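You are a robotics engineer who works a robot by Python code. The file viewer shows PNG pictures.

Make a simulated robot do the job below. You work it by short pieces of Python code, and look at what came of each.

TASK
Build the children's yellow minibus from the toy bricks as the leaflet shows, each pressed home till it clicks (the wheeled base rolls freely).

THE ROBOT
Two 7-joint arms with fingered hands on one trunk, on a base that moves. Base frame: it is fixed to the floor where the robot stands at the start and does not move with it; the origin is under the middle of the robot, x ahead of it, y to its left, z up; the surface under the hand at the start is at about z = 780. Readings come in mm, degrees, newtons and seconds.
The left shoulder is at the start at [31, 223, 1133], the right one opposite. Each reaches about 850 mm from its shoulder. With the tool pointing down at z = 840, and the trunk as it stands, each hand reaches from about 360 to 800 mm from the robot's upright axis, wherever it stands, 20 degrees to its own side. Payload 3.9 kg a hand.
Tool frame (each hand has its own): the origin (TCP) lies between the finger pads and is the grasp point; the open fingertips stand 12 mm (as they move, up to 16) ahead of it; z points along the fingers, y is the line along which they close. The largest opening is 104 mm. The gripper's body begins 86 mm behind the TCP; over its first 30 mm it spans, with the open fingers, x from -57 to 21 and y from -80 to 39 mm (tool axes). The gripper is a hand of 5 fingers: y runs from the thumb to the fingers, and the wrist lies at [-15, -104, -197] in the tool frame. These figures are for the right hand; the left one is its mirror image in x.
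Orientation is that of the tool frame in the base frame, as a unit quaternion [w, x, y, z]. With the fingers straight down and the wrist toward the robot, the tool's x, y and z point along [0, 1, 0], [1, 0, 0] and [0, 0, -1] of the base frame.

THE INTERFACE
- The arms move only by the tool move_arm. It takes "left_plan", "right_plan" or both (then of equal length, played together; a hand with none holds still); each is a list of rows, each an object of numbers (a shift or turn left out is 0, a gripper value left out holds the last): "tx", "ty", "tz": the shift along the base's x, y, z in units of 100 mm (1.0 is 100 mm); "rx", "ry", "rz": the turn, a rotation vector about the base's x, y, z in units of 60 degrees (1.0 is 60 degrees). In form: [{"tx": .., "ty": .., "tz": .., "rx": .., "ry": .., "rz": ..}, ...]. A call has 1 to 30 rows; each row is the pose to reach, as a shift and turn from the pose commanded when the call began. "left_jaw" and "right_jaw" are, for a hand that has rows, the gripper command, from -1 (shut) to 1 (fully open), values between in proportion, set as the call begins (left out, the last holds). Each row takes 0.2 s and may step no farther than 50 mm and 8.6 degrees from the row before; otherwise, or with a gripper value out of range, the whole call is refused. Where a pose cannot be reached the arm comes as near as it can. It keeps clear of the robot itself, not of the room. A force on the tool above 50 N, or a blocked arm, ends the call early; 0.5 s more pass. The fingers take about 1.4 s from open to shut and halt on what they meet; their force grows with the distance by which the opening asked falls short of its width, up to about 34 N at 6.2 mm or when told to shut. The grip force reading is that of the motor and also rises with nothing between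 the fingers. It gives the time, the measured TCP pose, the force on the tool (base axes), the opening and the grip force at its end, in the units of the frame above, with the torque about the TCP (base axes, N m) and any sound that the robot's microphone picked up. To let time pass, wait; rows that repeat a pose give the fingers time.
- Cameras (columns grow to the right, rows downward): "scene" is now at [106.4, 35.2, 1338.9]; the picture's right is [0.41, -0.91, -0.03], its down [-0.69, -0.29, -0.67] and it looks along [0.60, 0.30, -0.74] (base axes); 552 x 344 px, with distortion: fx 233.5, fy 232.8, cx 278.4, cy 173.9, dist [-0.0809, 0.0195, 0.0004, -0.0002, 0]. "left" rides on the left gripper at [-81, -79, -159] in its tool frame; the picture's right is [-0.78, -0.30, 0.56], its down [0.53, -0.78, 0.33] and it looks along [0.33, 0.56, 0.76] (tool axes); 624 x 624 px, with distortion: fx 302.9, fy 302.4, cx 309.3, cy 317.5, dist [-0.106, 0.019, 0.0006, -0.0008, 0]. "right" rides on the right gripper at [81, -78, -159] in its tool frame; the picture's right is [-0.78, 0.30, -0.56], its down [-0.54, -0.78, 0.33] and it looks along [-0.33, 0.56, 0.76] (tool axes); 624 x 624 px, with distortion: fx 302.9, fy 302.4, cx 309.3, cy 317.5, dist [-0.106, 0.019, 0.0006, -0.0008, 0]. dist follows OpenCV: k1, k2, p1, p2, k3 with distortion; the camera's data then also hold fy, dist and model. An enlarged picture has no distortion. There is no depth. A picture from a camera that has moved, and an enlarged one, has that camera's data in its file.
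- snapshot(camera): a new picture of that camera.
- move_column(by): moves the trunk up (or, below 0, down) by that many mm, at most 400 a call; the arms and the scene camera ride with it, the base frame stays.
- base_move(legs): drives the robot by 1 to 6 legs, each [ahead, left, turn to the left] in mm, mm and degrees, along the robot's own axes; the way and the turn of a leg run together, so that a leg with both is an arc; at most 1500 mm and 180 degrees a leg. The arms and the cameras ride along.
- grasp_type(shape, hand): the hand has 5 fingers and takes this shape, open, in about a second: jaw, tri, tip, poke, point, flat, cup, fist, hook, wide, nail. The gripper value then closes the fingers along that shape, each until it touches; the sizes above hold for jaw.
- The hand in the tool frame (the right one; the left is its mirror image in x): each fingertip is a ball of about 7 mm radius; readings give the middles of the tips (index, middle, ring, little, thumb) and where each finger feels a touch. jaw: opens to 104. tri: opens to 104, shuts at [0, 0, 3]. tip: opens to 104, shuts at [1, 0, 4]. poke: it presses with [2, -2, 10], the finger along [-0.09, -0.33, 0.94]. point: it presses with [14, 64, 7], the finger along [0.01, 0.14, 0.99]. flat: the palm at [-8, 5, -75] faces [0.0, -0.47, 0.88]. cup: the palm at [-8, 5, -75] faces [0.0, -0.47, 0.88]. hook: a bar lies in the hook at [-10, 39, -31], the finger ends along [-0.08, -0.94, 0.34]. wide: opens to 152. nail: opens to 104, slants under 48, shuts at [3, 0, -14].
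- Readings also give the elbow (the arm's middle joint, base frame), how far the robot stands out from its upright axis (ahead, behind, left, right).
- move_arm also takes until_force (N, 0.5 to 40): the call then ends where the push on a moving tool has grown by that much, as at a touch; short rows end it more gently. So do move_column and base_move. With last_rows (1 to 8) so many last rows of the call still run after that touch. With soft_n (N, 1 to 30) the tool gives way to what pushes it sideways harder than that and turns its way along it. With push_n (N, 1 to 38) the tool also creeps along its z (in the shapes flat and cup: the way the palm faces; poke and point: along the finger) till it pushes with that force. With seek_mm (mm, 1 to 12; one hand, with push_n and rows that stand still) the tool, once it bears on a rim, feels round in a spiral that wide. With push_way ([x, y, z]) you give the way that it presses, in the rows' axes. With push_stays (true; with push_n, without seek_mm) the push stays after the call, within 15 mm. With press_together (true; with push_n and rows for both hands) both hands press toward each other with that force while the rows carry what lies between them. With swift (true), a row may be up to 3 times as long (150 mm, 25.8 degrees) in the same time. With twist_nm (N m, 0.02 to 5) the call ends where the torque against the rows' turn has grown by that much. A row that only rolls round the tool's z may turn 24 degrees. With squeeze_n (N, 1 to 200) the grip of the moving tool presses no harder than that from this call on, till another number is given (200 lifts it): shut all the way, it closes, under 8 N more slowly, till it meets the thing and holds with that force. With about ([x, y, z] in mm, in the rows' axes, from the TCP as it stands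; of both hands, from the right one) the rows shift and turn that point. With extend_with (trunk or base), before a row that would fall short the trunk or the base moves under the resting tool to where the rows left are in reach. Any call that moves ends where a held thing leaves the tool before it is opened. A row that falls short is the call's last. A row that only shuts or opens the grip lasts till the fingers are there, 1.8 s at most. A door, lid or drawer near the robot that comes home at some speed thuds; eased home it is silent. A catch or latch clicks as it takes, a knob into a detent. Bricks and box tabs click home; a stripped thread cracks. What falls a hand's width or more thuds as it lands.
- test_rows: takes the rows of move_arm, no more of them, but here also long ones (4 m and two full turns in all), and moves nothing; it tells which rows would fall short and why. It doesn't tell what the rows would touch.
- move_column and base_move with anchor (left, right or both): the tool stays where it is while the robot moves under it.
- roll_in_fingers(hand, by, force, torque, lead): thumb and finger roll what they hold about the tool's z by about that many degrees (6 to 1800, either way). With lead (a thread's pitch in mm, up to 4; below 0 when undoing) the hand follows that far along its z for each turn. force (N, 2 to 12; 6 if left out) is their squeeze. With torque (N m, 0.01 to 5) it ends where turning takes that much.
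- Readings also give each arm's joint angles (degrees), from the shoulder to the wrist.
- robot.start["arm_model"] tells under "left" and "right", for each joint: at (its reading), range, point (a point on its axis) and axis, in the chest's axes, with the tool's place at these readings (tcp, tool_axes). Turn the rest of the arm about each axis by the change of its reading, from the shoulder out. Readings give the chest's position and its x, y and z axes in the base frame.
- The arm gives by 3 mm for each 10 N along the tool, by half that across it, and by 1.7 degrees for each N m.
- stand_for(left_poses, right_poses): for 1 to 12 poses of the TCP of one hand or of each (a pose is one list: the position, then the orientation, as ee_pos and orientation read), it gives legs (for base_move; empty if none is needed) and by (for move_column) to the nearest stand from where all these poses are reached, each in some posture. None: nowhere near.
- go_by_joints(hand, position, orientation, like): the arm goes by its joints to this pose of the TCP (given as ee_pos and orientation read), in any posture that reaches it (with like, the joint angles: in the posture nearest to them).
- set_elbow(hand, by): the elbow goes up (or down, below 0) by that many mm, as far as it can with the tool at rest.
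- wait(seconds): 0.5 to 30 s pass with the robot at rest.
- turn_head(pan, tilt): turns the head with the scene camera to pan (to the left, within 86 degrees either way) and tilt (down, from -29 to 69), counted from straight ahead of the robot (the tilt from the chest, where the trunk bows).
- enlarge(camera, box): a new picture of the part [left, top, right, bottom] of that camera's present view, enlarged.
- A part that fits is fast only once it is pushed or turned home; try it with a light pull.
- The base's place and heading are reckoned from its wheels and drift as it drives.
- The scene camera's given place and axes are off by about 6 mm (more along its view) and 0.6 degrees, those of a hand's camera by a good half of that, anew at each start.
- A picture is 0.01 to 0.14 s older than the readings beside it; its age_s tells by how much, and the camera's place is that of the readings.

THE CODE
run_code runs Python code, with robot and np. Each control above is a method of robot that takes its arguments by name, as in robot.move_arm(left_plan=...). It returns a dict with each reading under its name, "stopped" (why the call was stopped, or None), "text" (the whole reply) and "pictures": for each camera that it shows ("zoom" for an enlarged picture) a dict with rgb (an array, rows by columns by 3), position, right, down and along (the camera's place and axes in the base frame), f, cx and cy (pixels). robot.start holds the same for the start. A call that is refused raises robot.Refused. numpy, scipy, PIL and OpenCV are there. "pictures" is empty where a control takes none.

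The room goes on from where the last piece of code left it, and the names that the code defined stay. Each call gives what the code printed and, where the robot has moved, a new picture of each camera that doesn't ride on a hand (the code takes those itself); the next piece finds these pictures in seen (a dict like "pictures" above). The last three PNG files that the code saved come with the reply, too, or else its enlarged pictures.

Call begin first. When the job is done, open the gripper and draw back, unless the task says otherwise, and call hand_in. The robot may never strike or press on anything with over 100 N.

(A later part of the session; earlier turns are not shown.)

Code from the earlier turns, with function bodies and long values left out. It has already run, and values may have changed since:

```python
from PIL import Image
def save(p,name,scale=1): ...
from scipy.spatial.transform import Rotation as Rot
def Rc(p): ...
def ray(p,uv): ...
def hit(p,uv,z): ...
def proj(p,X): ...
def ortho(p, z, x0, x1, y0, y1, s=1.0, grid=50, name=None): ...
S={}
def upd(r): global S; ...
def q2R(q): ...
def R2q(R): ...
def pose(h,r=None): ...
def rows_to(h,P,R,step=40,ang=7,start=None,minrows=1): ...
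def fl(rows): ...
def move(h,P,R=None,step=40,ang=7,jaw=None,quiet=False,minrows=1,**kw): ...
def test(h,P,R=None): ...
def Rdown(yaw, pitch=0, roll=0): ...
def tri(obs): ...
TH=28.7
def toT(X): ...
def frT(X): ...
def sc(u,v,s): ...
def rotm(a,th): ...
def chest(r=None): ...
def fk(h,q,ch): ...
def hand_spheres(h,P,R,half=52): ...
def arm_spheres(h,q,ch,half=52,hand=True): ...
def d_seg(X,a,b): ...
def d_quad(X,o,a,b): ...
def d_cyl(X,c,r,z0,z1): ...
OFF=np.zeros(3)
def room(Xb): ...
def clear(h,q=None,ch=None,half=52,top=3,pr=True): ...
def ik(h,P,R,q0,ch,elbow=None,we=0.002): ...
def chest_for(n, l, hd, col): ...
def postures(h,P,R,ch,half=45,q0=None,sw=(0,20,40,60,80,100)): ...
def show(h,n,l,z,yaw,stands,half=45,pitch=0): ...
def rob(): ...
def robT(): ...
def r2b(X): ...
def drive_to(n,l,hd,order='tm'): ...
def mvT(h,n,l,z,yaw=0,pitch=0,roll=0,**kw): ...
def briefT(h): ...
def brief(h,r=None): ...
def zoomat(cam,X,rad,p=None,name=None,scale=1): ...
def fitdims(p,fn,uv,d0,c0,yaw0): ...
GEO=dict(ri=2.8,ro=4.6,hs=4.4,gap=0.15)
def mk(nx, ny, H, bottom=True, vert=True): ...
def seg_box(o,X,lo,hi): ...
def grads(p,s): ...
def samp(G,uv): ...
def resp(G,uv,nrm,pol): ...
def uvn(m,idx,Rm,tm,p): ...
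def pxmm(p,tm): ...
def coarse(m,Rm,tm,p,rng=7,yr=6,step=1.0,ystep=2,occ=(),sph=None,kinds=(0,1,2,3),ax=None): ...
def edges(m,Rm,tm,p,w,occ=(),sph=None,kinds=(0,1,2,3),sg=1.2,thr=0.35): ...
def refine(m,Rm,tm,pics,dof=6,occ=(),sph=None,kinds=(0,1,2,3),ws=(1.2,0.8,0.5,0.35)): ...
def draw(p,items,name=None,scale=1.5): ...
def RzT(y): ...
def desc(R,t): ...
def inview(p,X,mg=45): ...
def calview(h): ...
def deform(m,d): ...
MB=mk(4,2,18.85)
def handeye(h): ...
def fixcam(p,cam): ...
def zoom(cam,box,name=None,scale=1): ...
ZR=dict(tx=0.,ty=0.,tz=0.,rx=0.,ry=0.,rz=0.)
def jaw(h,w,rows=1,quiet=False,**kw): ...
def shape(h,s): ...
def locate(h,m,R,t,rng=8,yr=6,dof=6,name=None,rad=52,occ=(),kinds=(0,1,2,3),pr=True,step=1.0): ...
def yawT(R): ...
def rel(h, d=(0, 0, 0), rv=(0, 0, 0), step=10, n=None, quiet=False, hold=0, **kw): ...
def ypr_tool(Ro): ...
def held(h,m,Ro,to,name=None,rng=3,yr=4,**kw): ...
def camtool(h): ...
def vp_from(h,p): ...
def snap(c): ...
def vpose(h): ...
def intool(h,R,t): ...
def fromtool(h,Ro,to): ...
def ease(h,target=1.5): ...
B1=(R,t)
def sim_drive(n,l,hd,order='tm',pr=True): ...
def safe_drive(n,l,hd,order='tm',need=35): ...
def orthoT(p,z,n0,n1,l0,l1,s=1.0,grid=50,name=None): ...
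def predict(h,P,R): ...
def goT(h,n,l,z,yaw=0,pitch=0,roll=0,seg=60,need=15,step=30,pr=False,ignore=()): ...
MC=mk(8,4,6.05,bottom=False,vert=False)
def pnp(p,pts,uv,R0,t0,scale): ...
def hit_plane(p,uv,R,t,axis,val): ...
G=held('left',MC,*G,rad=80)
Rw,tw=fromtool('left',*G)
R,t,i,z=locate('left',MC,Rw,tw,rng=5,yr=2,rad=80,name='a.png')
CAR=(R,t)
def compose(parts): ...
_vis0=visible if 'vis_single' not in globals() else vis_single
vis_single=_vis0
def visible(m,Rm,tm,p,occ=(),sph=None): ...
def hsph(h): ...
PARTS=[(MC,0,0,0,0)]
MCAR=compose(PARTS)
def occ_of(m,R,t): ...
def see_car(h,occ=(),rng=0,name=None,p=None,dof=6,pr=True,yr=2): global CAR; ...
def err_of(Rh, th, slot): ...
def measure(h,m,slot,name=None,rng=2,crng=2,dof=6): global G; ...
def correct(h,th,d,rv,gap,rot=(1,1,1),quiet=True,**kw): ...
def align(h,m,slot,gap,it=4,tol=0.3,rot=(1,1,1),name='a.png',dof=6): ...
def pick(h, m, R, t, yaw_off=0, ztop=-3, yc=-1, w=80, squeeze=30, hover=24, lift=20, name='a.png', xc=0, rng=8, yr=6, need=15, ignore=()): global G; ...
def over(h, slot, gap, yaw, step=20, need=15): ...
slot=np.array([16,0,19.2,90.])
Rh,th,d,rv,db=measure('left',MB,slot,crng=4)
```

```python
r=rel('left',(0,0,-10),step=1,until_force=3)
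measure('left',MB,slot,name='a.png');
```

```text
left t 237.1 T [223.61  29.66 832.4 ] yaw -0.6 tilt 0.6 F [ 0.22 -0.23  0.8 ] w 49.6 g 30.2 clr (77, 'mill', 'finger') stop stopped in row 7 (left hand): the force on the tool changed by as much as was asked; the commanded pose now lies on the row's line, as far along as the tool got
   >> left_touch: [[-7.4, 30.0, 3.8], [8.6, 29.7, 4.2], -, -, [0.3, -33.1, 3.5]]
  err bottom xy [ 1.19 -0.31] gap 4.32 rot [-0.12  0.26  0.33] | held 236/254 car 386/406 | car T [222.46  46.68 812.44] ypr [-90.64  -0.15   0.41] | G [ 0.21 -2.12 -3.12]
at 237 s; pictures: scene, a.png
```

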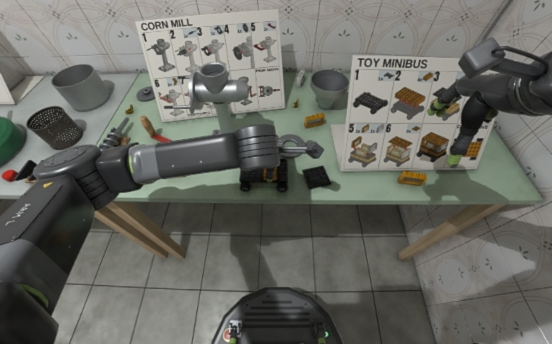

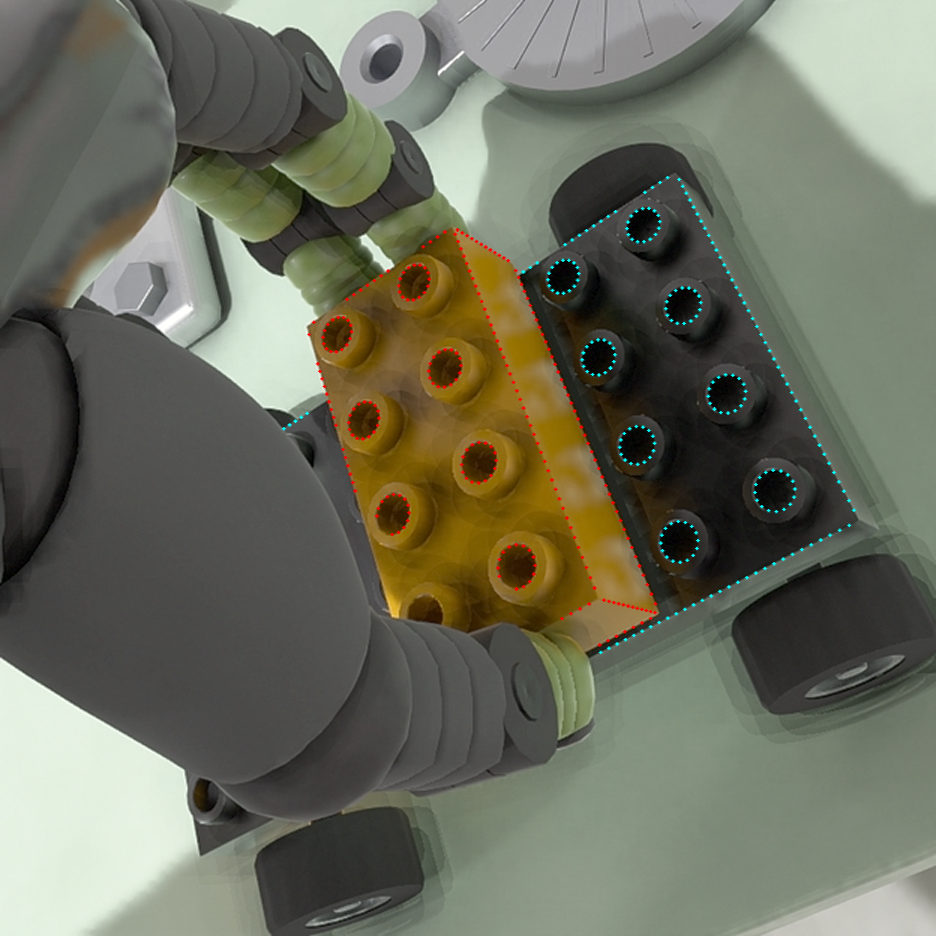

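```python
rel('left',(0.3,1.0,1.2),quiet=True,hold=1)
Rh,th,d,rv,db=measure('left',MB,slot)
for k in range(3):
    if np.abs(db[:2]).max()<0.4: break
    rel('left',toT(CAR[0]@np.r_[-0.7*db[:2],0]),quiet=True,hold=1); Rh,th,d,rv,db=measure('left',MB,slot)
r=rel('left',(0,0,-6),step=1,until_force=3)
measure('left',MB,slot,name='a.png');
```

```text
err bottom xy [0.24 0.52] gap 5.09 rot [-0.04 -0.29  0.36] | held 243/252 car 391/405 | car T [222.79  46.6  810.43] ypr [-90.65  -0.17   0.36] | G [ 0.21 -2.18 -3.14]
  err bottom xy [0.33 0.57] gap 5.24 rot [ 0.01 -0.32  0.35] | held 241/252 car 387/405 | car T [222.77  46.67 810.41] ypr [-90.65  -0.18   0.33] | G [ 0.21 -2.18 -3.16]
  err bottom xy [0.34 0.57] gap 5.20 rot [ 0.02 -0.36  0.35] | held 241/252 car 388/405 | car T [222.76  46.69 810.46] ypr [-90.64  -0.13   0.33] | G [ 0.21 -2.18 -3.15]
  err bottom xy [ 0.57 -0.65] gap 5.31 rot [ 0.01 -0.27 -0.25] | held 244/254 car 387/404 | car T [222.27  46.66 812.3 ] ypr [-90.57  -0.13   0.31] | G [-0.03 -2.18 -3.12]
left t 240.6 T [222.31  30.6  831.5 ] yaw -0.3 tilt 0.6 F [-0.01 -0.22  0.9 ] w 49.3 g 29.7 clr (77, 'mill', 'finger') stop stopped in row 5 (left hand): the force on the tool changed by as much as was asked; the commanded pose now lies on the row's line, as far along as the tool got
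   >> left_touch: [[-8.9, 30.3, 4.4], [8.2, 30.0, 3.6], -, -, [-0.6, -33.1, 2.6]]
  err bottom xy [ 0.03 -0.06] gap 3.63 rot [-0.02 -0.31 -0.01] | held 243/253 car 380/402 | car T [221.47  46.96 811.98] ypr [-90.91  -0.04   0.23] | G [-0.16 -2.15 -3.13]
at 241 s; pictures: scene, a.png
```

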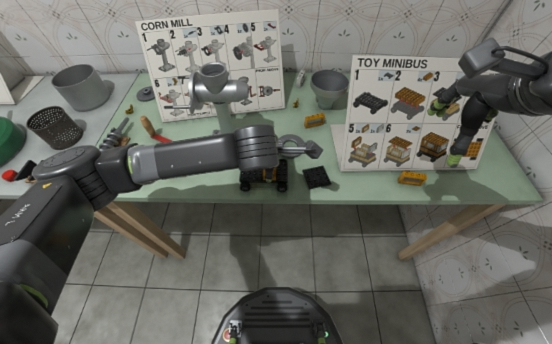

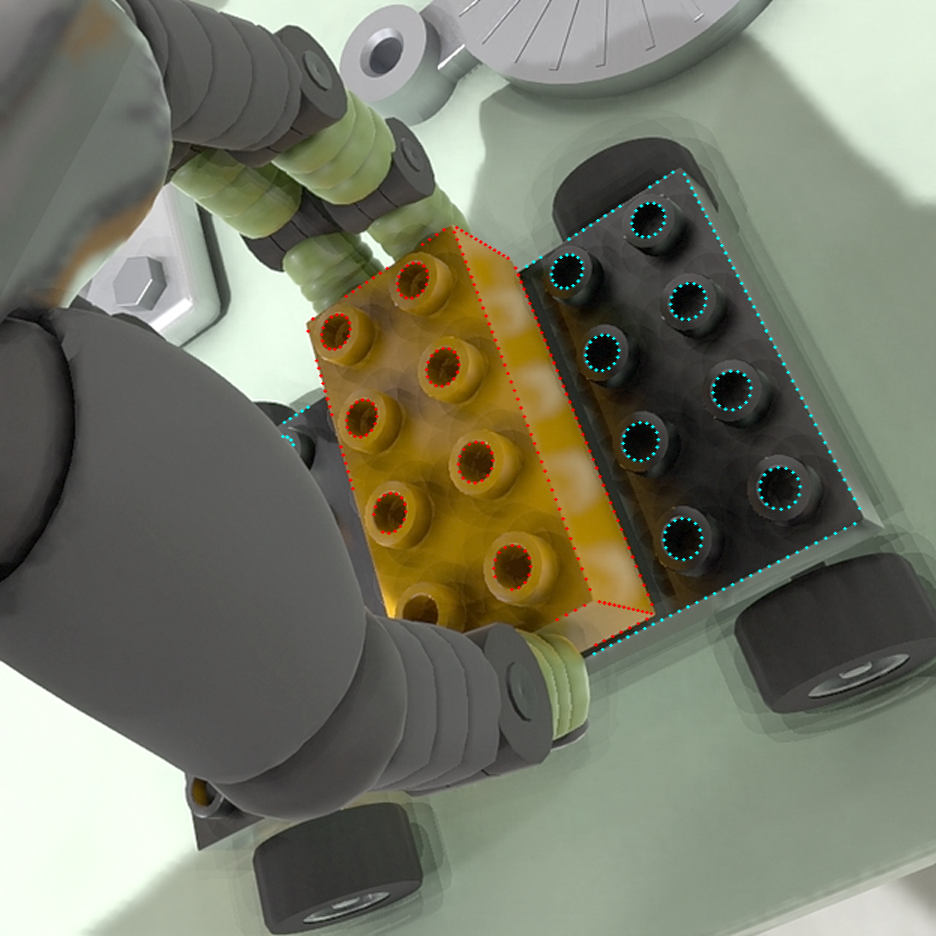

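```python
def heard(r): return [l for l in r['text'].split('\n') if 'click' in l.lower() or 'sound' in l.lower() or 'hear' in l.lower() or 'thud' in l.lower()]
def press(h,F,rows=8,**kw):
    r=upd(robot.move_arm(**{h+'_plan':[ZR]*rows},push_n=F,**kw)); print('  press',F,'F',toT(r.get(h+'_mean force',r[h+'_force'])),'tq',toT(r[h+'_ft_torque']),'stop',r['stopped'],heard(r)); return r
for F in (8,14,20,26):
    r=press('left',F); Rh,th,d,rv,db=measure('left',MB,slot,name='a.png')
    if heard(r) or d[2]<0.4: break
print(r['text'])
```

```text
press 8 F [ 0.22 -0.11  6.87] tq [0.04 0.03 0.06] stop None []
  err bottom xy [ 0.04 -0.08] gap 3.39 rot [-0.01 -0.23 -0.01] | held 243/252 car 383/402 | car T [220.56  44.84 811.05] ypr [-90.93  -0.14   0.33] | G [-0.2  -2.15 -3.54]
  press 14 F [-0.11 -0.1  12.56] tq [ 0.01  0.12 -0.07] stop None []
  err bottom xy [-0.01 -0.05] gap 3.10 rot [ 0.02 -0.35  0.14] | held 241/248 car 391/409 | car T [222.06  46.62 810.49] ypr [-90.93  -0.12   0.36] | G [ 0.06 -2.19 -3.99]
  press 20 F [-0.5   0.18 17.57] tq [ 0.03  0.03 -0.07] stop None []
  err bottom xy [-0.09  0.03] gap 0.46 rot [0.33 0.31 0.02] | held 240/248 car 383/396 | car T [222.49  45.6  811.45] ypr [-90.95  -0.19   0.29] | G [ 0.56 -2.21 -4.11]
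  press 26 F [-1.55  0.02 24.06] tq [-0.01  0.17 -0.01] stop None ['heard: click']
  err bottom xy [-0.08  0.04] gap 0.03 rot [-0.13 -0.07  0.03] | held 231/243 car 376/389 | car T [222.3   44.08 810.86] ypr [-90.99  -0.21   0.36] | G [ 0.64 -2.43 -4.98]
time_s: 248.2
left_ee_pos: [182.4, 132.1, 826.0]
left_orientation: [0.002, 0.517, 0.856, 0.007]
left_force: [-1.9, -1.1, 26.3]
left_mean force: [-1.37, -0.73, 24.06]
left_ft_torque: [-0.09, 0.14, -0.01]
left_grip_width: 49.6
left_gripper_force: 30.1
left_shape: tri
left_fingertips: [[-8.8, 34.0, 3.8], [8.6, 33.5, 4.0], [24.9, -5.2, -65.5], [37.9, -4.2, -70.5], [-0.1, -37.4, 3.0]]
left_touch: [[-8.5, 30.8, 4.1], [8.8, 30.1, 4.0], -, -, [-0.1, -34.0, 3.1]]
left_joint angles: [67.8, 22.8, -82.3, 108.7, 29.0, -89.1, 80.5]
left_elbow: [-111.2, 329.8, 1005.7]
right_ee_pos: [250.1, -178.0, 1048.8]
right_orientation: [0.001, 0.58, 0.815, 0.002]
right_force: [-0.2, -0.7, 0.1]
right_mean force: [0.2, -0.01, -0.1]
right_ft_torque: [-0.03, 0.0, 0.01]
right_grip_width: 102.1
right_gripper_force: 0.0
right_shape: tri
right_fingertips: [[8.5, 57.6, 2.7], [-9.1, 59.3, 3.9], [-24.7, -8.1, -55.7], [-37.3, -8.2, -62.5], [-0.7, -59.9, 2.3]]
right_joint angles: [72.2, 68.6, -38.1, 136.4, -109.2, 104.8, -115.2]
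right_elbow: [175.1, -490.8, 1101.3]
left joints allow a turn about the tool's z of: [230.0, -100.0]
trunk travel left (down, up): [-255.0, 136.0]
robot x, y, heading: [-219.3, -109.8, 29.3]
stands out: [535.0, 393.0, 392.0, 600.0]
chest position: [-228.1, -116.8, 1139.3]
chest axes: [[0.8713, 0.4863, -0.0665], [-0.4873, 0.8732, 0.0013], [0.0587, 0.0312, 0.9978]]
head pan, tilt: [0.1, 52.0]
heard: click
at 248 s; pictures: scene, a.png
```

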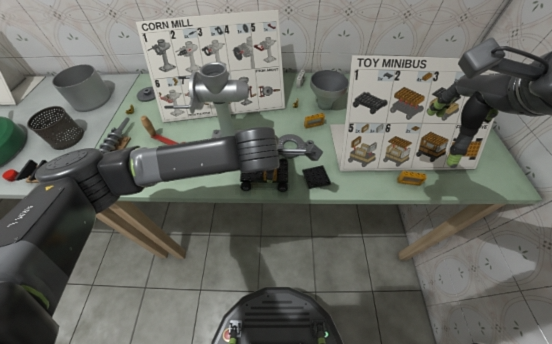

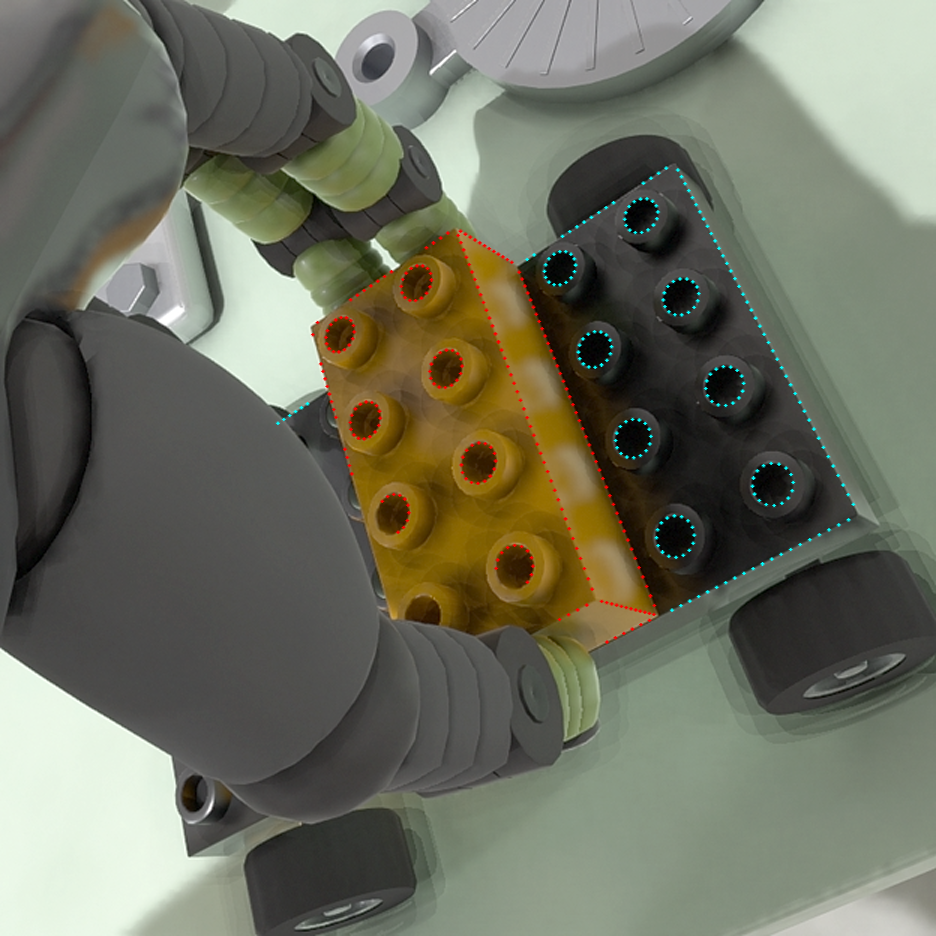

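```python
def ease(h,target=2.0):
    F=S.get(h+'_mean force',S[h+'_force'])[2]
    for _ in range(4):
        if F<target+1.5: break
        r=rel(h,(0,0,min(10,(F-target)*0.4)),quiet=True,hold=2,n=2); F=r.get(h+'_mean force',r[h+'_force'])[2]
    print('  eased to',F)
def release(h,w=80,up=35):
    ease(h); r=jaw(h,w,rows=1,quiet=True); print(heard(r)); rel(h,(0,0,up),step=9)
def add_part(m,slot):
    global MCAR
    PARTS.append((m,*slot)); MCAR=compose(PARTS)
release('left'); add_part(MB,slot)
see_car('left',rng=3,name='a.png')
goT('left',170,100,890,0); goT('left',150,330,900,0)
pA=snap('left'); save(pA,'b.png',1.5)
goT('left',150,400,900,-50)
pB=snap('left'); save(pB,'c.png',1.5)
```

```text
eased to 2.48
[]
left t 254.6 T [224.72  30.42 861.6 ] yaw -0.7 tilt 0.8 F [0.1  0.18 0.7 ] w 81.7 g 0.1 clr (56, 'mill', 'finger') stop None
  car T [222.14  48.77 811.86] ypr [-91.02  -0.03   0.1 ] n 914 inl 843 med 0.043
left t 256.5 T [172.05 100.19 891.  ] yaw -0.3 tilt 0.5 F [ 0.72 -0.97  0.8 ] w 81.7 g 0.1 clr (80, 'mill', 'finger') stop None
left t 260.8 T [150.07 331.79 900.4 ] yaw 0.5 tilt 0.2 F [-0.53  0.06  0.6 ] w 81.7 g 0.0 clr (75, 'mill', 'finger') stop None
left t 264.7 T [148.81 400.09 899.3 ] yaw -50.0 tilt 0.2 F [0.55 0.38 0.4 ] w 81.7 g 0.1 clr (96, 'mill', 'finger') stop None
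at 265 s; pictures: scene, a.png, b.png, c.png
```

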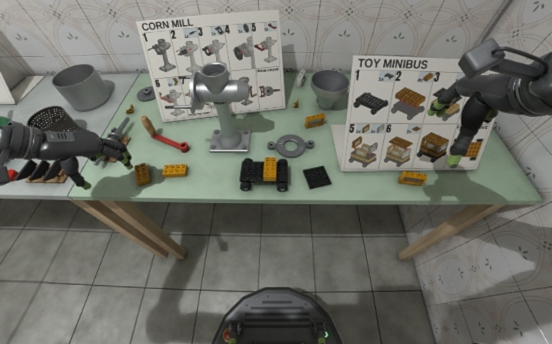

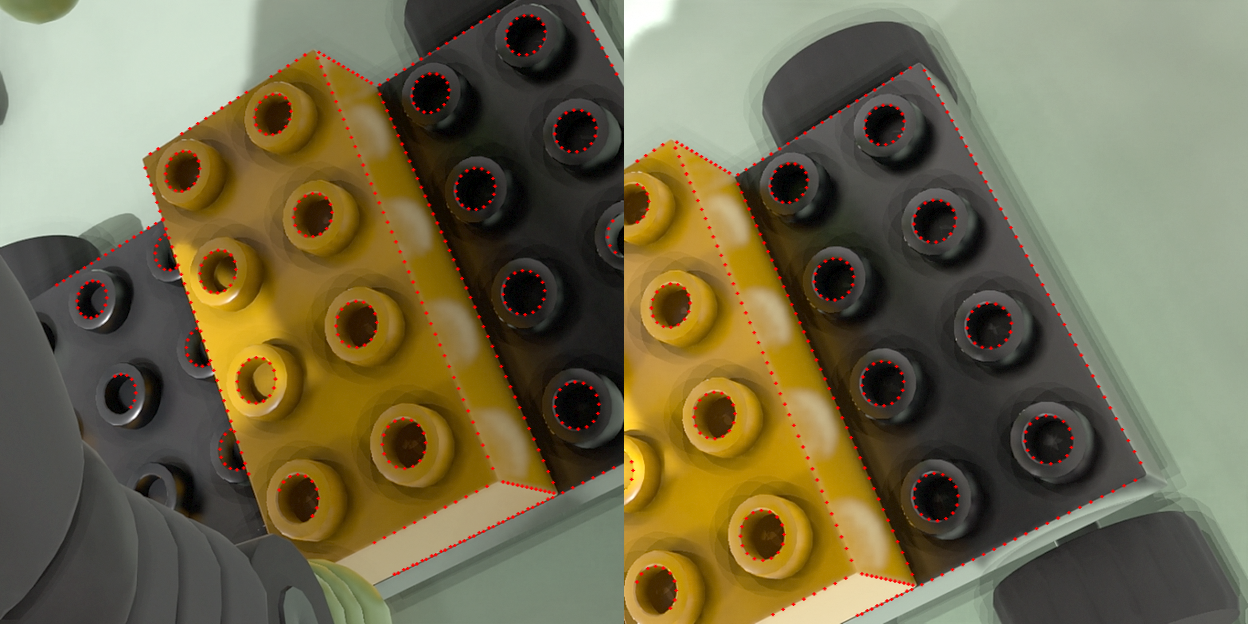

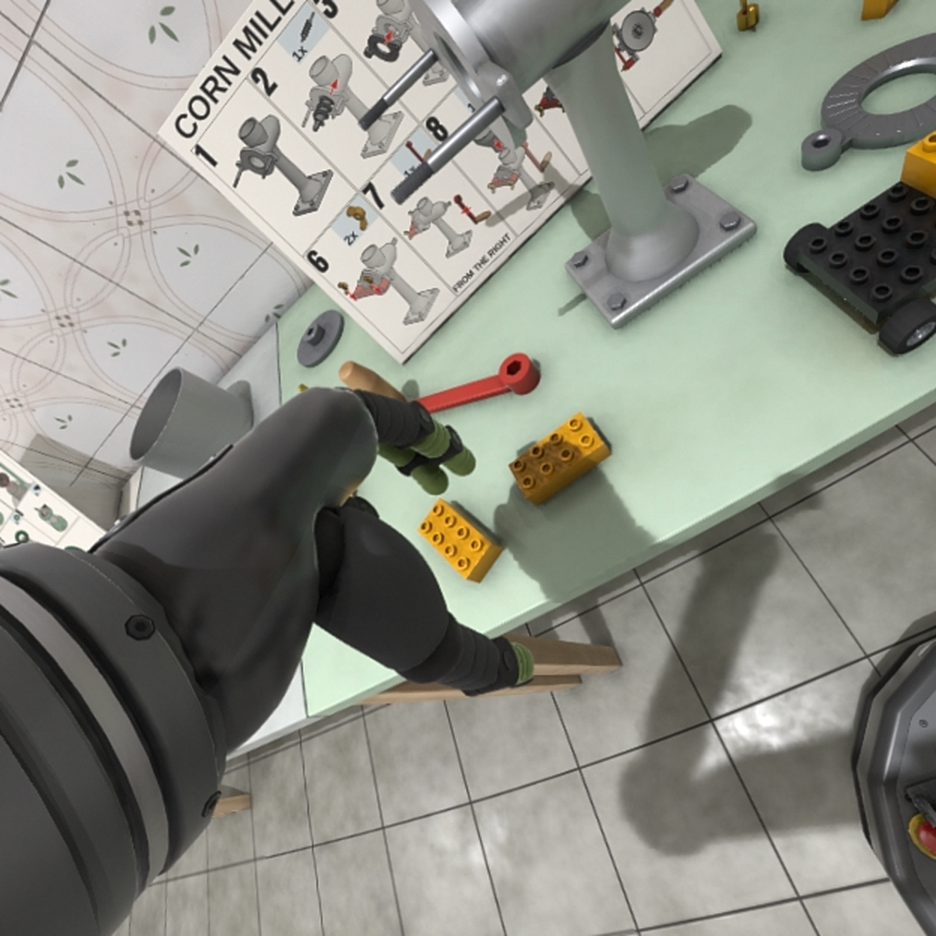

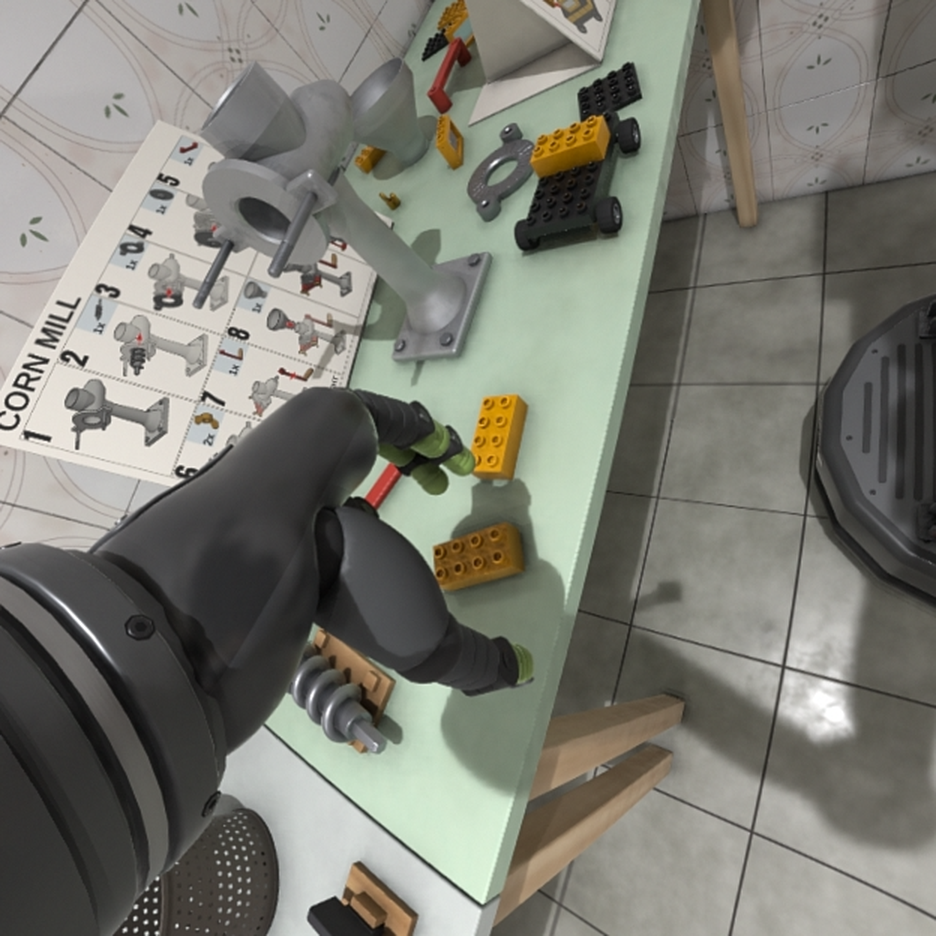

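```python
print('bolt',toT(tri([(pA,sc(398,195,1.5)),(pB,sc(275,270,1.5))])[0]),'crank handle',toT(hit(pA,sc(348,370,1.5),850)))
print(toT(hit(pB,[sc(496,433,1.5),sc(472,553,1.5)],803)))
c=hit(pB,sc(496,433,1.5),803)-[0,0,4]
R,t,i,z=locate('left',MB,RzT(-88),c,rng=6,yr=12,name='b.png'); B2=(R,t)
c=hit(pA,sc(455,535,1.5),803)-[0,0,4]
R,t,i,z=locate('left',MB,RzT(10),c,rng=8,yr=14,name='c.png'); B3=(R,t)
```

```text
bolt [291.87 275.68 970.67] crank handle [394.59 418.81 850.  ]
[[229.1  304.99 803.  ]
 [220.59 395.49 803.  ]]
  loc T [236.73 302.77 798.3 ] ypr [-86.3    0.18   0.09] s 2.01 n 305 inl 292 med 0.02
  loc T [224.45 397.37 799.04] ypr [26.3  -0.16 -0.01] s 2.29 n 294 inl 278 med 0.05
at 265 s; pictures: b.png, c.png
```

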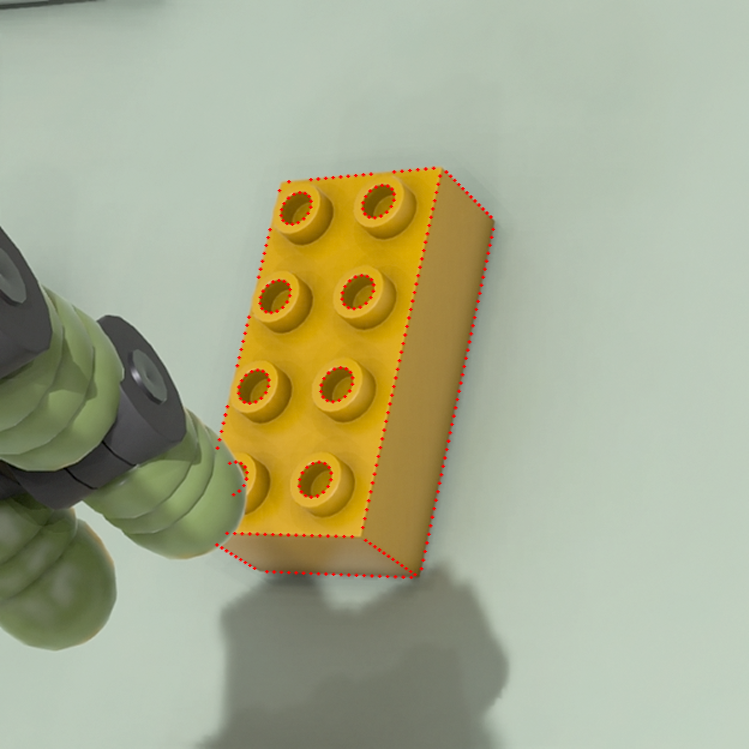

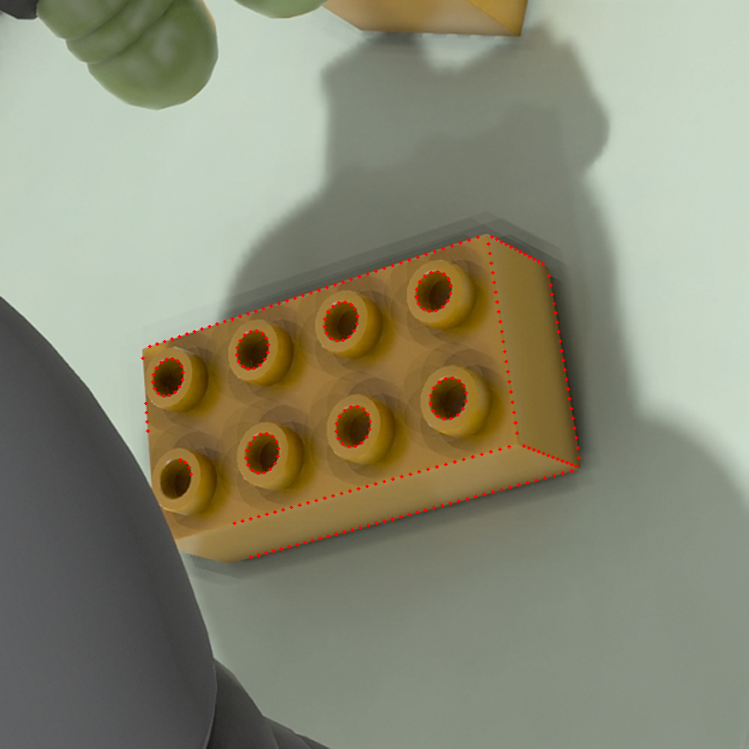

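```python
def room(Xb):
    X=toT(Xb)-OFF
    return {'wall':732-X[:,0],'rwall':X[:,1]+742,
     'leaf':d_quad(X,[241,-160,780],[252,-588,780],[389,-157,1054])-3,
     'rib':np.minimum(d_seg(X,[420,-215,780],[335,-215,955]),d_seg(X,[430,-530,780],[340,-530,955]))-3,
     'corn':d_quad(X,[510,-12,780],[438,417,780],[658,12,1050])-3,
     'mill':np.minimum.reduce([d_cyl(X,[352,165],42,930,1035),d_seg(X,[352,165,780],[352,165,950])-30,d_seg(X,[358,120,965],[352,190,965])-35,d_seg(X,[292,210,970],[415,210,970])-15,d_seg(X,[352,205,945],[352,205,995])-25,d_seg(X,[292,210,970],[292,277,970])-6,d_seg(X,[412,210,970],[412,280,970])-6]),
     'crank':d_seg(X,[395,419,790],[395,419,865])-14,
     'funnel':np.minimum(d_cyl(X,[530,-150],62,850,893),d_cyl(X,[530,-150],45,780,850)),
     'redbar':d_seg(X,[508,-240,797],[514,-362,797])-15}
goT('left',200,400,870,0); goT('left',224,397,850,26)
pick('left',MB,*B3,xc=-2.5,ztop=-2)
```

```text
left t 268.5 T [198.98 398.84 870.2 ] yaw -0.1 tilt 0.1 F [-0.09  0.05 -1.  ] w 81.7 g 0.1 clr (115, 'mill', 'finger') stop None
left t 270.2 T [225.03 396.44 849.9 ] yaw 26.3 tilt 0.2 F [ 0.66 -0.25 -0.2 ] w 81.7 g 0.0 clr (76, 'mill', 'cam') stop None
  loc T [222.08 395.68 797.06] ypr [26.43  0.08  0.06] s 2.78 n 340 inl 336 med 0.03
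left t 271.2 T [219.31 397.86 820.1 ] yaw 26.0 tilt 0.5 F [-0.29  0.5  -0.4 ] w 81.7 g 0.0 clr (74, 'mill', 'cam') stop None
  loc T [221.77 396.25 798.24] ypr [26.36 -0.    0.  ] s 2.91 n 322 inl 315 med 0.028
  before grip [-1.09 -2.37 -2.46]
left t 275.1 T [223.91 397.74 795.7 ] yaw 26.5 tilt 0.1 F [ 0.52 -0.51 -1.  ] w 50.4 g 30.1 clr (67, 'mill', 'cam') stop None
   >> left_mean force: [0.1, 0.11, 0.16] | left_touch: [[-8.7, 30.3, 3.8], [9.0, 30.6, 3.8], -, -, [-0.4, -33.4, 2.8]] | right_mean force: [-0.02, 0.07, 0.1]
  held: t [-1.68 -1.61 -3.16] ypr [ 0.1  -0.43  0.74] n 264 inl 254 med 0.032
  held: t [-1.8  -1.82 -3.39] ypr [ 0.15 -0.3   0.98] n 264 inl 246 med 0.032
at 276 s; pictures: scene, a.png
```

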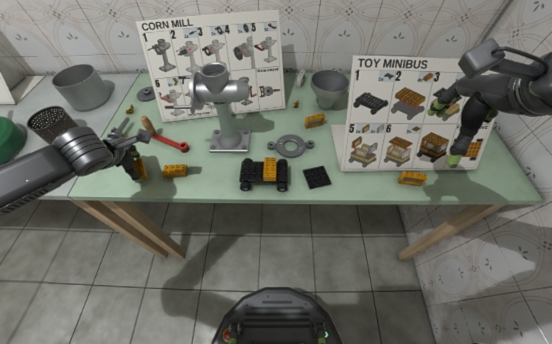

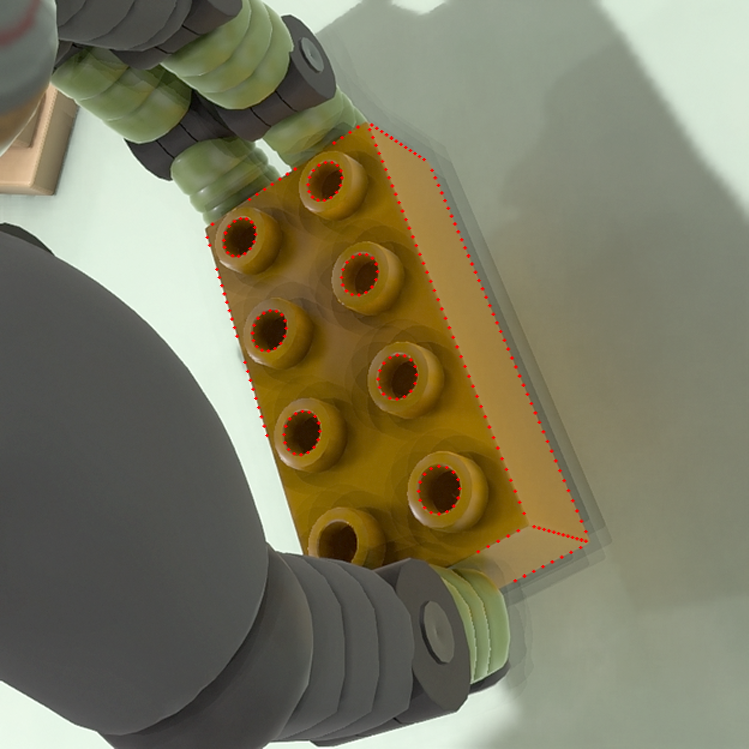

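```python
slot=np.array([48,0,19.2,90.])
goT('left',190,350,865,5,step=25); goT('left',190,120,875,0,step=30)
see_car('left',[occ_of(MB,*fromtool('left',*G))],rng=4)
over('left',slot+[2.5,0,0,0],30,0)
Rh,th,d,rv,db=measure('left',MB,slot,crng=3,name='a.png')
```

```text
left t 277.7 T [188.72 352.82 865.2 ] yaw 5.0 tilt 0.1 F [-0.05 -0.09  0.4 ] w 50.1 g 29.8 clr (91, 'mill', 'finger') stop None
   >> left_touch: [[-7.8, 31.0, 3.9], [9.1, 30.9, 4.5], -, -, [0.1, -33.2, 3.1]]
left t 281.6 T [190.56 121.29 874.9 ] yaw 0.2 tilt 0.4 F [ 0.72 -0.97  0.1 ] w 49.8 g 30.6 clr (62, 'mill', 'finger') stop None
   >> left_touch: [[-7.4, 31.2, 4.3], [9.4, 31.1, 4.0], -, -, [0.4, -32.4, 3.5]]
  car T [221.15  47.66 811.3 ] ypr [-90.95  -0.06   0.1 ] n 1207 inl 1022 med 0.067
left t 285.4 T [222.1   -1.43 855.2 ] yaw -1.4 tilt 0.4 F [-0.26  0.14 -0.1 ] w 49.6 g 29.7 clr (89, 'mill', 'finger') stop None
   >> left_touch: [[-7.7, 31.2, 3.6], [9.6, 31.5, 3.4], -, -, [-0.2, -33.2, 3.4]]
  err bottom xy [1.38 0.6 ] gap 27.65 rot [ 0.29 -0.05 -0.91] | held 257/262 car 184/186 | car T [222.48  47.53 812.03] ypr [-90.84  -0.41  -0.22] | G [-1.75 -1.69 -3.17]
at 285 s; pictures: scene, a.png
```

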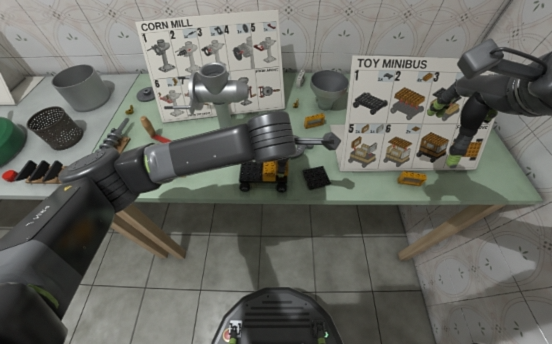

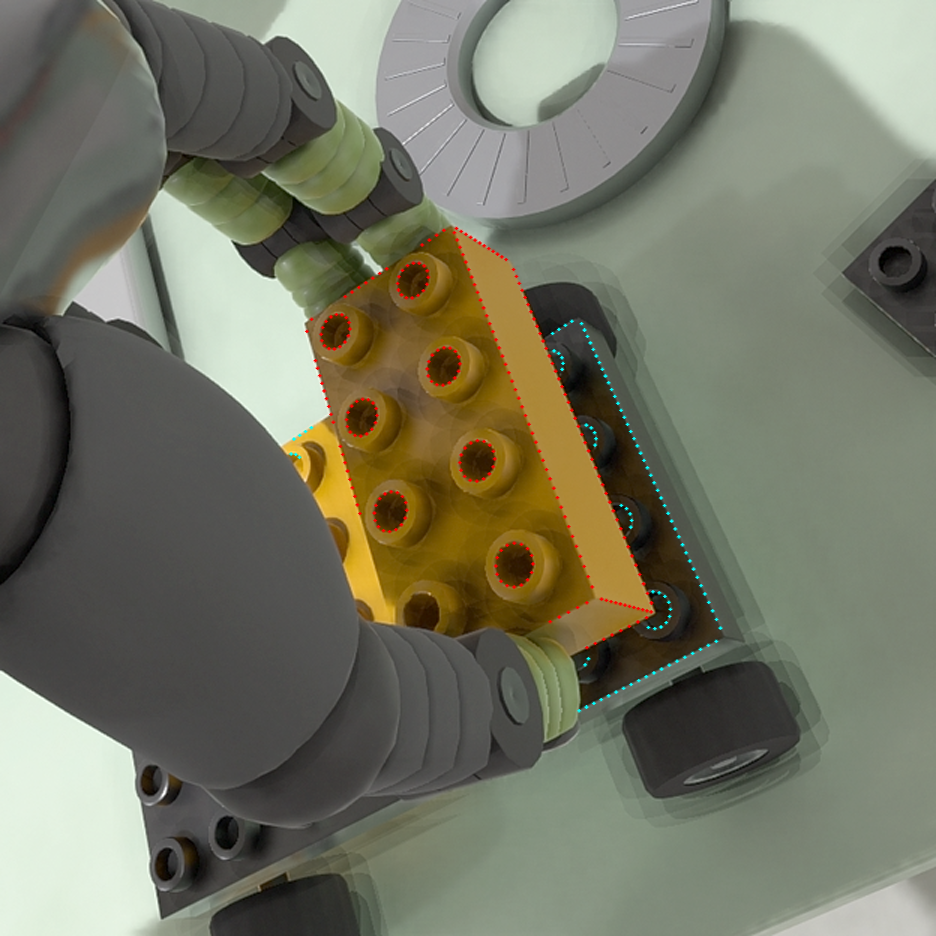

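```python
p=snap('left'); zz=zoomat('left',th-[0,0,MB['H']/2],70,p)
poly=[(-400,-100),(120,-100),(150,-5),(228,15),(305,30),(338,75),(345,115),(410,120),(452,212),(320,318),(238,255),(165,212),(150,260),(115,305),(205,375),(285,445),(345,535),(368,617),(510,624),(572,648),(584,732),(538,772),(392,808),(250,830),(128,755),(0,672),(-150,900),(-700,900),(-700,200)]
Pt,Rt=vpose('left'); HP={'left':ray(zz,[sc(u,v,1.5) for u,v in poly])@Rt}
HP['right']=HP['left']*[-1,1,1]
import matplotlib.path as mpath
```

```text
Traceback (most recent call last):
  File "code57", line 6, in <module>
    import matplotlib.path as mpath
ModuleNotFoundError: No module named 'matplotlib'
at 285 s; pictures: 556_zoom.png
```

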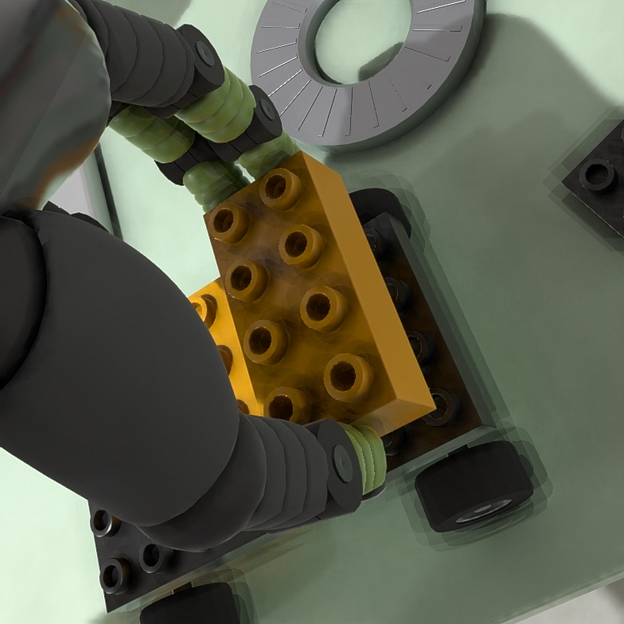

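```python
circ=[(70,500,190,0,0.2),(160,580,165,0,0.3),(235,660,140,0,0.4),(290,725,105,0,0.55),(390,712,92,0,0.7),(480,698,74,0,0.85),(538,693,48,0,1.0),
      (375,170,46,-9,-0.9),(415,228,38,-9,-1),(320,272,42,9,-1),(290,95,58,-9,-0.7),(245,200,52,9,-0.8),(200,80,62,-9,-0.5),(40,130,130,-5,-0.2),(-150,350,250,0,0)]
HS=[]
for u,v,r,x,k in circ:
    X=hit_plane(zz,[sc(u,v,1.5)],Rt,Pt,0,x)[0]; D=np.linalg.norm(Rt@X+Pt-zz['position']); HS.append([*X,r/1.5/zz['f']*D*1.02,k])
HS=np.array(HS); print(HS)
def hsph(h):
    P,R=vpose(h); ft=np.array(S[h+'_fingertips']); C=HS[:,:3].copy(); k=HS[:,4]
    C[:,1]+=np.where(k>0,k*(ft[4,1]+37.4),-k*(ft[0,1]-34))
    if h=='right': C[:,0]*=-1
    return C@R.T+P,HS[:,3]
MC=mk(8,4,9.4); PARTS[0]=(MC,0,0,0,0); MCAR=compose(PARTS)
Rh,th,d,rv,db=measure('left',MB,slot,crng=0,name='a.png')
```

```text
[[  -0.    -24.8   -77.47   19.8     0.2 ]
 [   0.    -31.67  -66.93   17.75    0.3 ]
 [   0.    -39.22  -58.06   15.49    0.4 ]
 [   0.    -45.61  -51.59   11.87    0.55]
 [   0.    -43.29  -32.45   11.57    0.7 ]
 [   0.    -40.35  -10.62   10.43    0.85]
 [   0.    -38.65    6.11    7.34    1.  ]
 [  -9.     47.26   -4.55    7.95   -0.9 ]
 [  -9.     37.72    2.6     6.56   -1.  ]
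 [   9.     38.68   -1.16    7.4    -1.  ]
 [  -9.     53.    -25.17    9.53   -0.7 ]
 [   9.     47.13  -18.01    8.88   -0.8 ]
 [  -9.     41.93  -49.32    9.05   -0.5 ]
 [  -5.     19.8   -78.25   15.85   -0.2 ]
 [   0.    -14.76 -100.82   24.39    0.  ]]
  err bottom xy [1.39 0.5 ] gap 27.74 rot [ 0.32 -0.11 -0.79] | held 274/282 car 366/385 | car T [222.63  47.56 812.04] ypr [-90.96  -0.35  -0.27] | G [-1.76 -1.71 -3.21]
at 285 s; pictures: a.png
```

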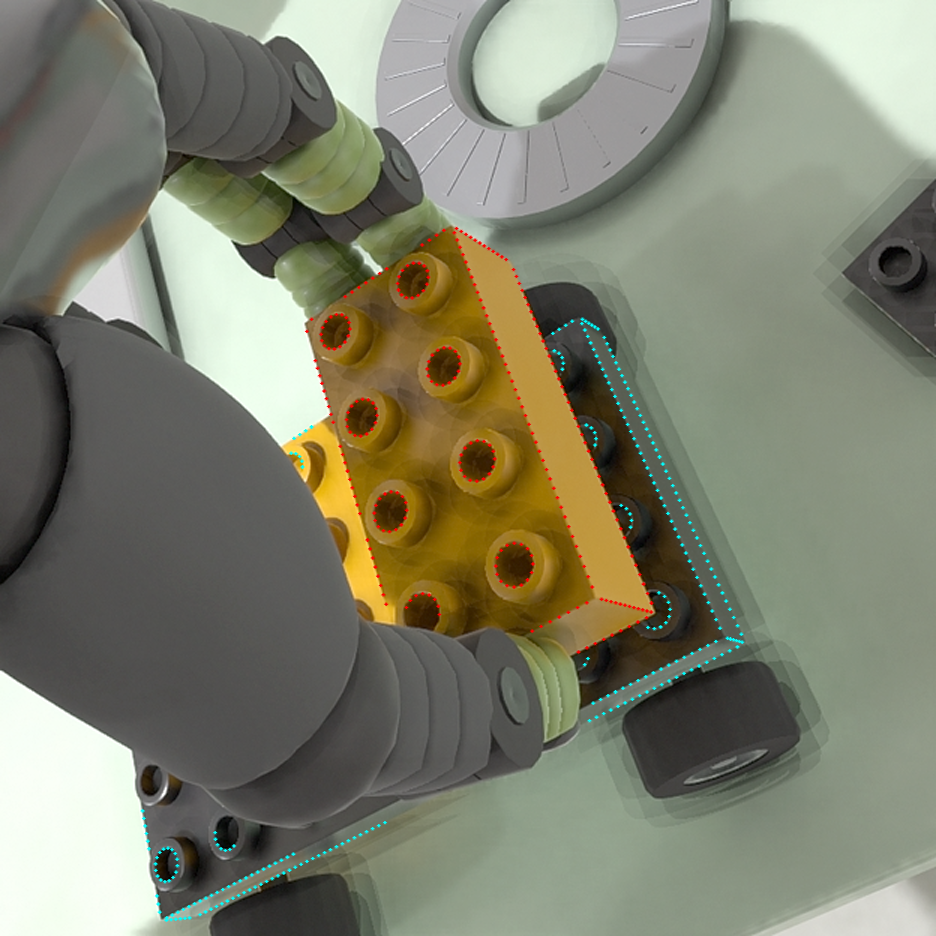

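```python
def hop(h,th,d,rv,tgt,up=4,rot=(1,1,1),gain=1.0,**kw):
    # move the held part to error tgt (car frame) by way of a point 'up' higher
    R,t=CAR; P,_=vpose(h); rv=rv*np.array(rot)*gain; w=-(R@rv); dR=Rot.from_rotvec(w,degrees=True).as_matrix()
    e=(d-np.array(tgt))*[gain,gain,1]; tn=th-R@e; D=tn+dR@(P-th)-P
    top=max(0,D[2])+up; zs=[top]+list(np.linspace(top,D[2],int(np.ceil((top-D[2])/2.5))+1)[1:])+[D[2]]
    rows=[dict(tx=D[0]/100,ty=D[1]/100,tz=z/100,rx=w[0]/60,ry=w[1]/60,rz=w[2]/60) for z in zs]
    r=upd(robot.move_arm(**{h+'_plan':fl(rows)},**kw))
    if r['stopped']: print('   stop:',r['stopped'][:60],r[h+'_force'])
    return r
hop('left',th,d,rv,[1.8,0,12],up=1,until_force=3)
Rh,th,d,rv,db=measure('left',MB,slot,crng=2)
for k in range(3):
    hop('left',th,d,rv,[0.5,0,6.5],until_force=3)
    Rh,th,d,rv,db=measure('left',MB,slot,crng=2,name='a.png')
    if abs(db[0]-0.3)<0.4 and abs(db[1])<0.4: break
```

```text
err bottom xy [ 2.52 -0.48] gap 11.61 rot [-0.43 -0.52  1.38] | held 269/284 car 246/271 | car T [222.39  47.8  811.27] ypr [-90.98  -0.04   0.01] | G [-2.45 -1.88 -3.31]
  err bottom xy [1.44 0.46] gap 6.67 rot [ 0.09  0.36 -1.6 ] | held 271/278 car 250/272 | car T [221.49  48.06 811.97] ypr [-91.    -0.04   0.  ] | G [-2.16 -1.91 -3.33]
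  err bottom xy [0.64 0.44] gap 6.95 rot [-0.   -0.23  0.61] | held 272/282 car 256/281 | car T [220.89  48.5  810.48] ypr [-90.97  -0.16  -0.09] | G [-2.62 -1.91 -3.28]
  err bottom xy [ 0.15 -0.2 ] gap 6.70 rot [-0.1  -0.17 -0.13] | held 264/279 car 262/280 | car T [221.42  48.41 812.35] ypr [-90.94  -0.02   0.03] | G [-2.61 -1.91 -3.3 ]
at 291 s; pictures: scene, a.png
```

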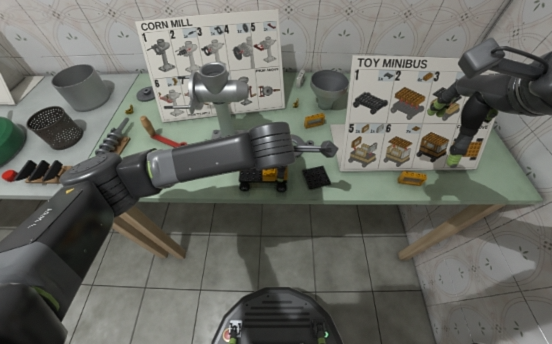

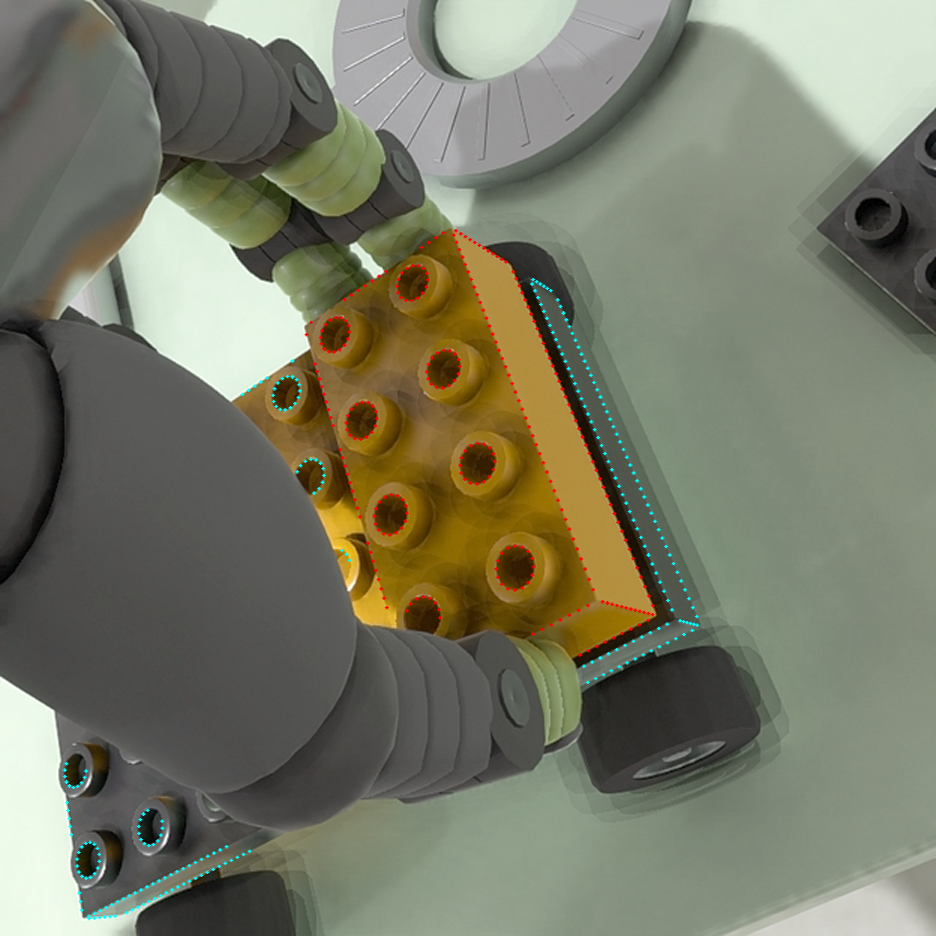

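```python
def seat(h,m,slot,Fs=(8,15,21,26),maxtilt=2.0):
    for F in Fs:
        r=press(h,F); Rh,th,d,rv,db=measure(h,m,slot,name='a.png')
        tilt=np.degrees(np.arccos(CAR[0][2,2]))
        if heard(r): return True
        if r['stopped'] or tilt>maxtilt or np.abs(db[:2]).max()>0.6: print('  pause: tilt',tilt); return False
    return False
r=rel('left',(0,0,-7),step=1,until_force=3,quiet=True)
Rh,th,d,rv,db=measure('left',MB,slot,name='a.png')
if d[2]<4.0 and np.abs(db[:2]).max()<0.5: print(seat('left',MB,slot))
```

```text
left t 292.7 T [221.93   3.68 832.1 ] yaw -0.8 tilt 0.3 F [-0.67  0.02  0.3 ] w 49.3 g 29.6 clr (99, 'mill', 'finger') stop stopped in row 6 (left hand): the force on the tool changed by as much as was asked; the commanded pose now lies on the row's line, as far along as the tool got
   >> left_touch: [[-9.3, 31.4, 3.4], [8.2, 31.6, 4.1], -, -, [-0.4, -32.9, 2.8]]
  err bottom xy [-0.86 -0.17] gap 1.95 rot [ 0.06  0.11 -0.05] | held 273/279 car 163/188 | car T [220.21  47.94 812.78] ypr [-91.    -0.25  -0.07] | G [-2.53 -1.8  -3.19]
at 293 s; pictures: scene, a.png
```

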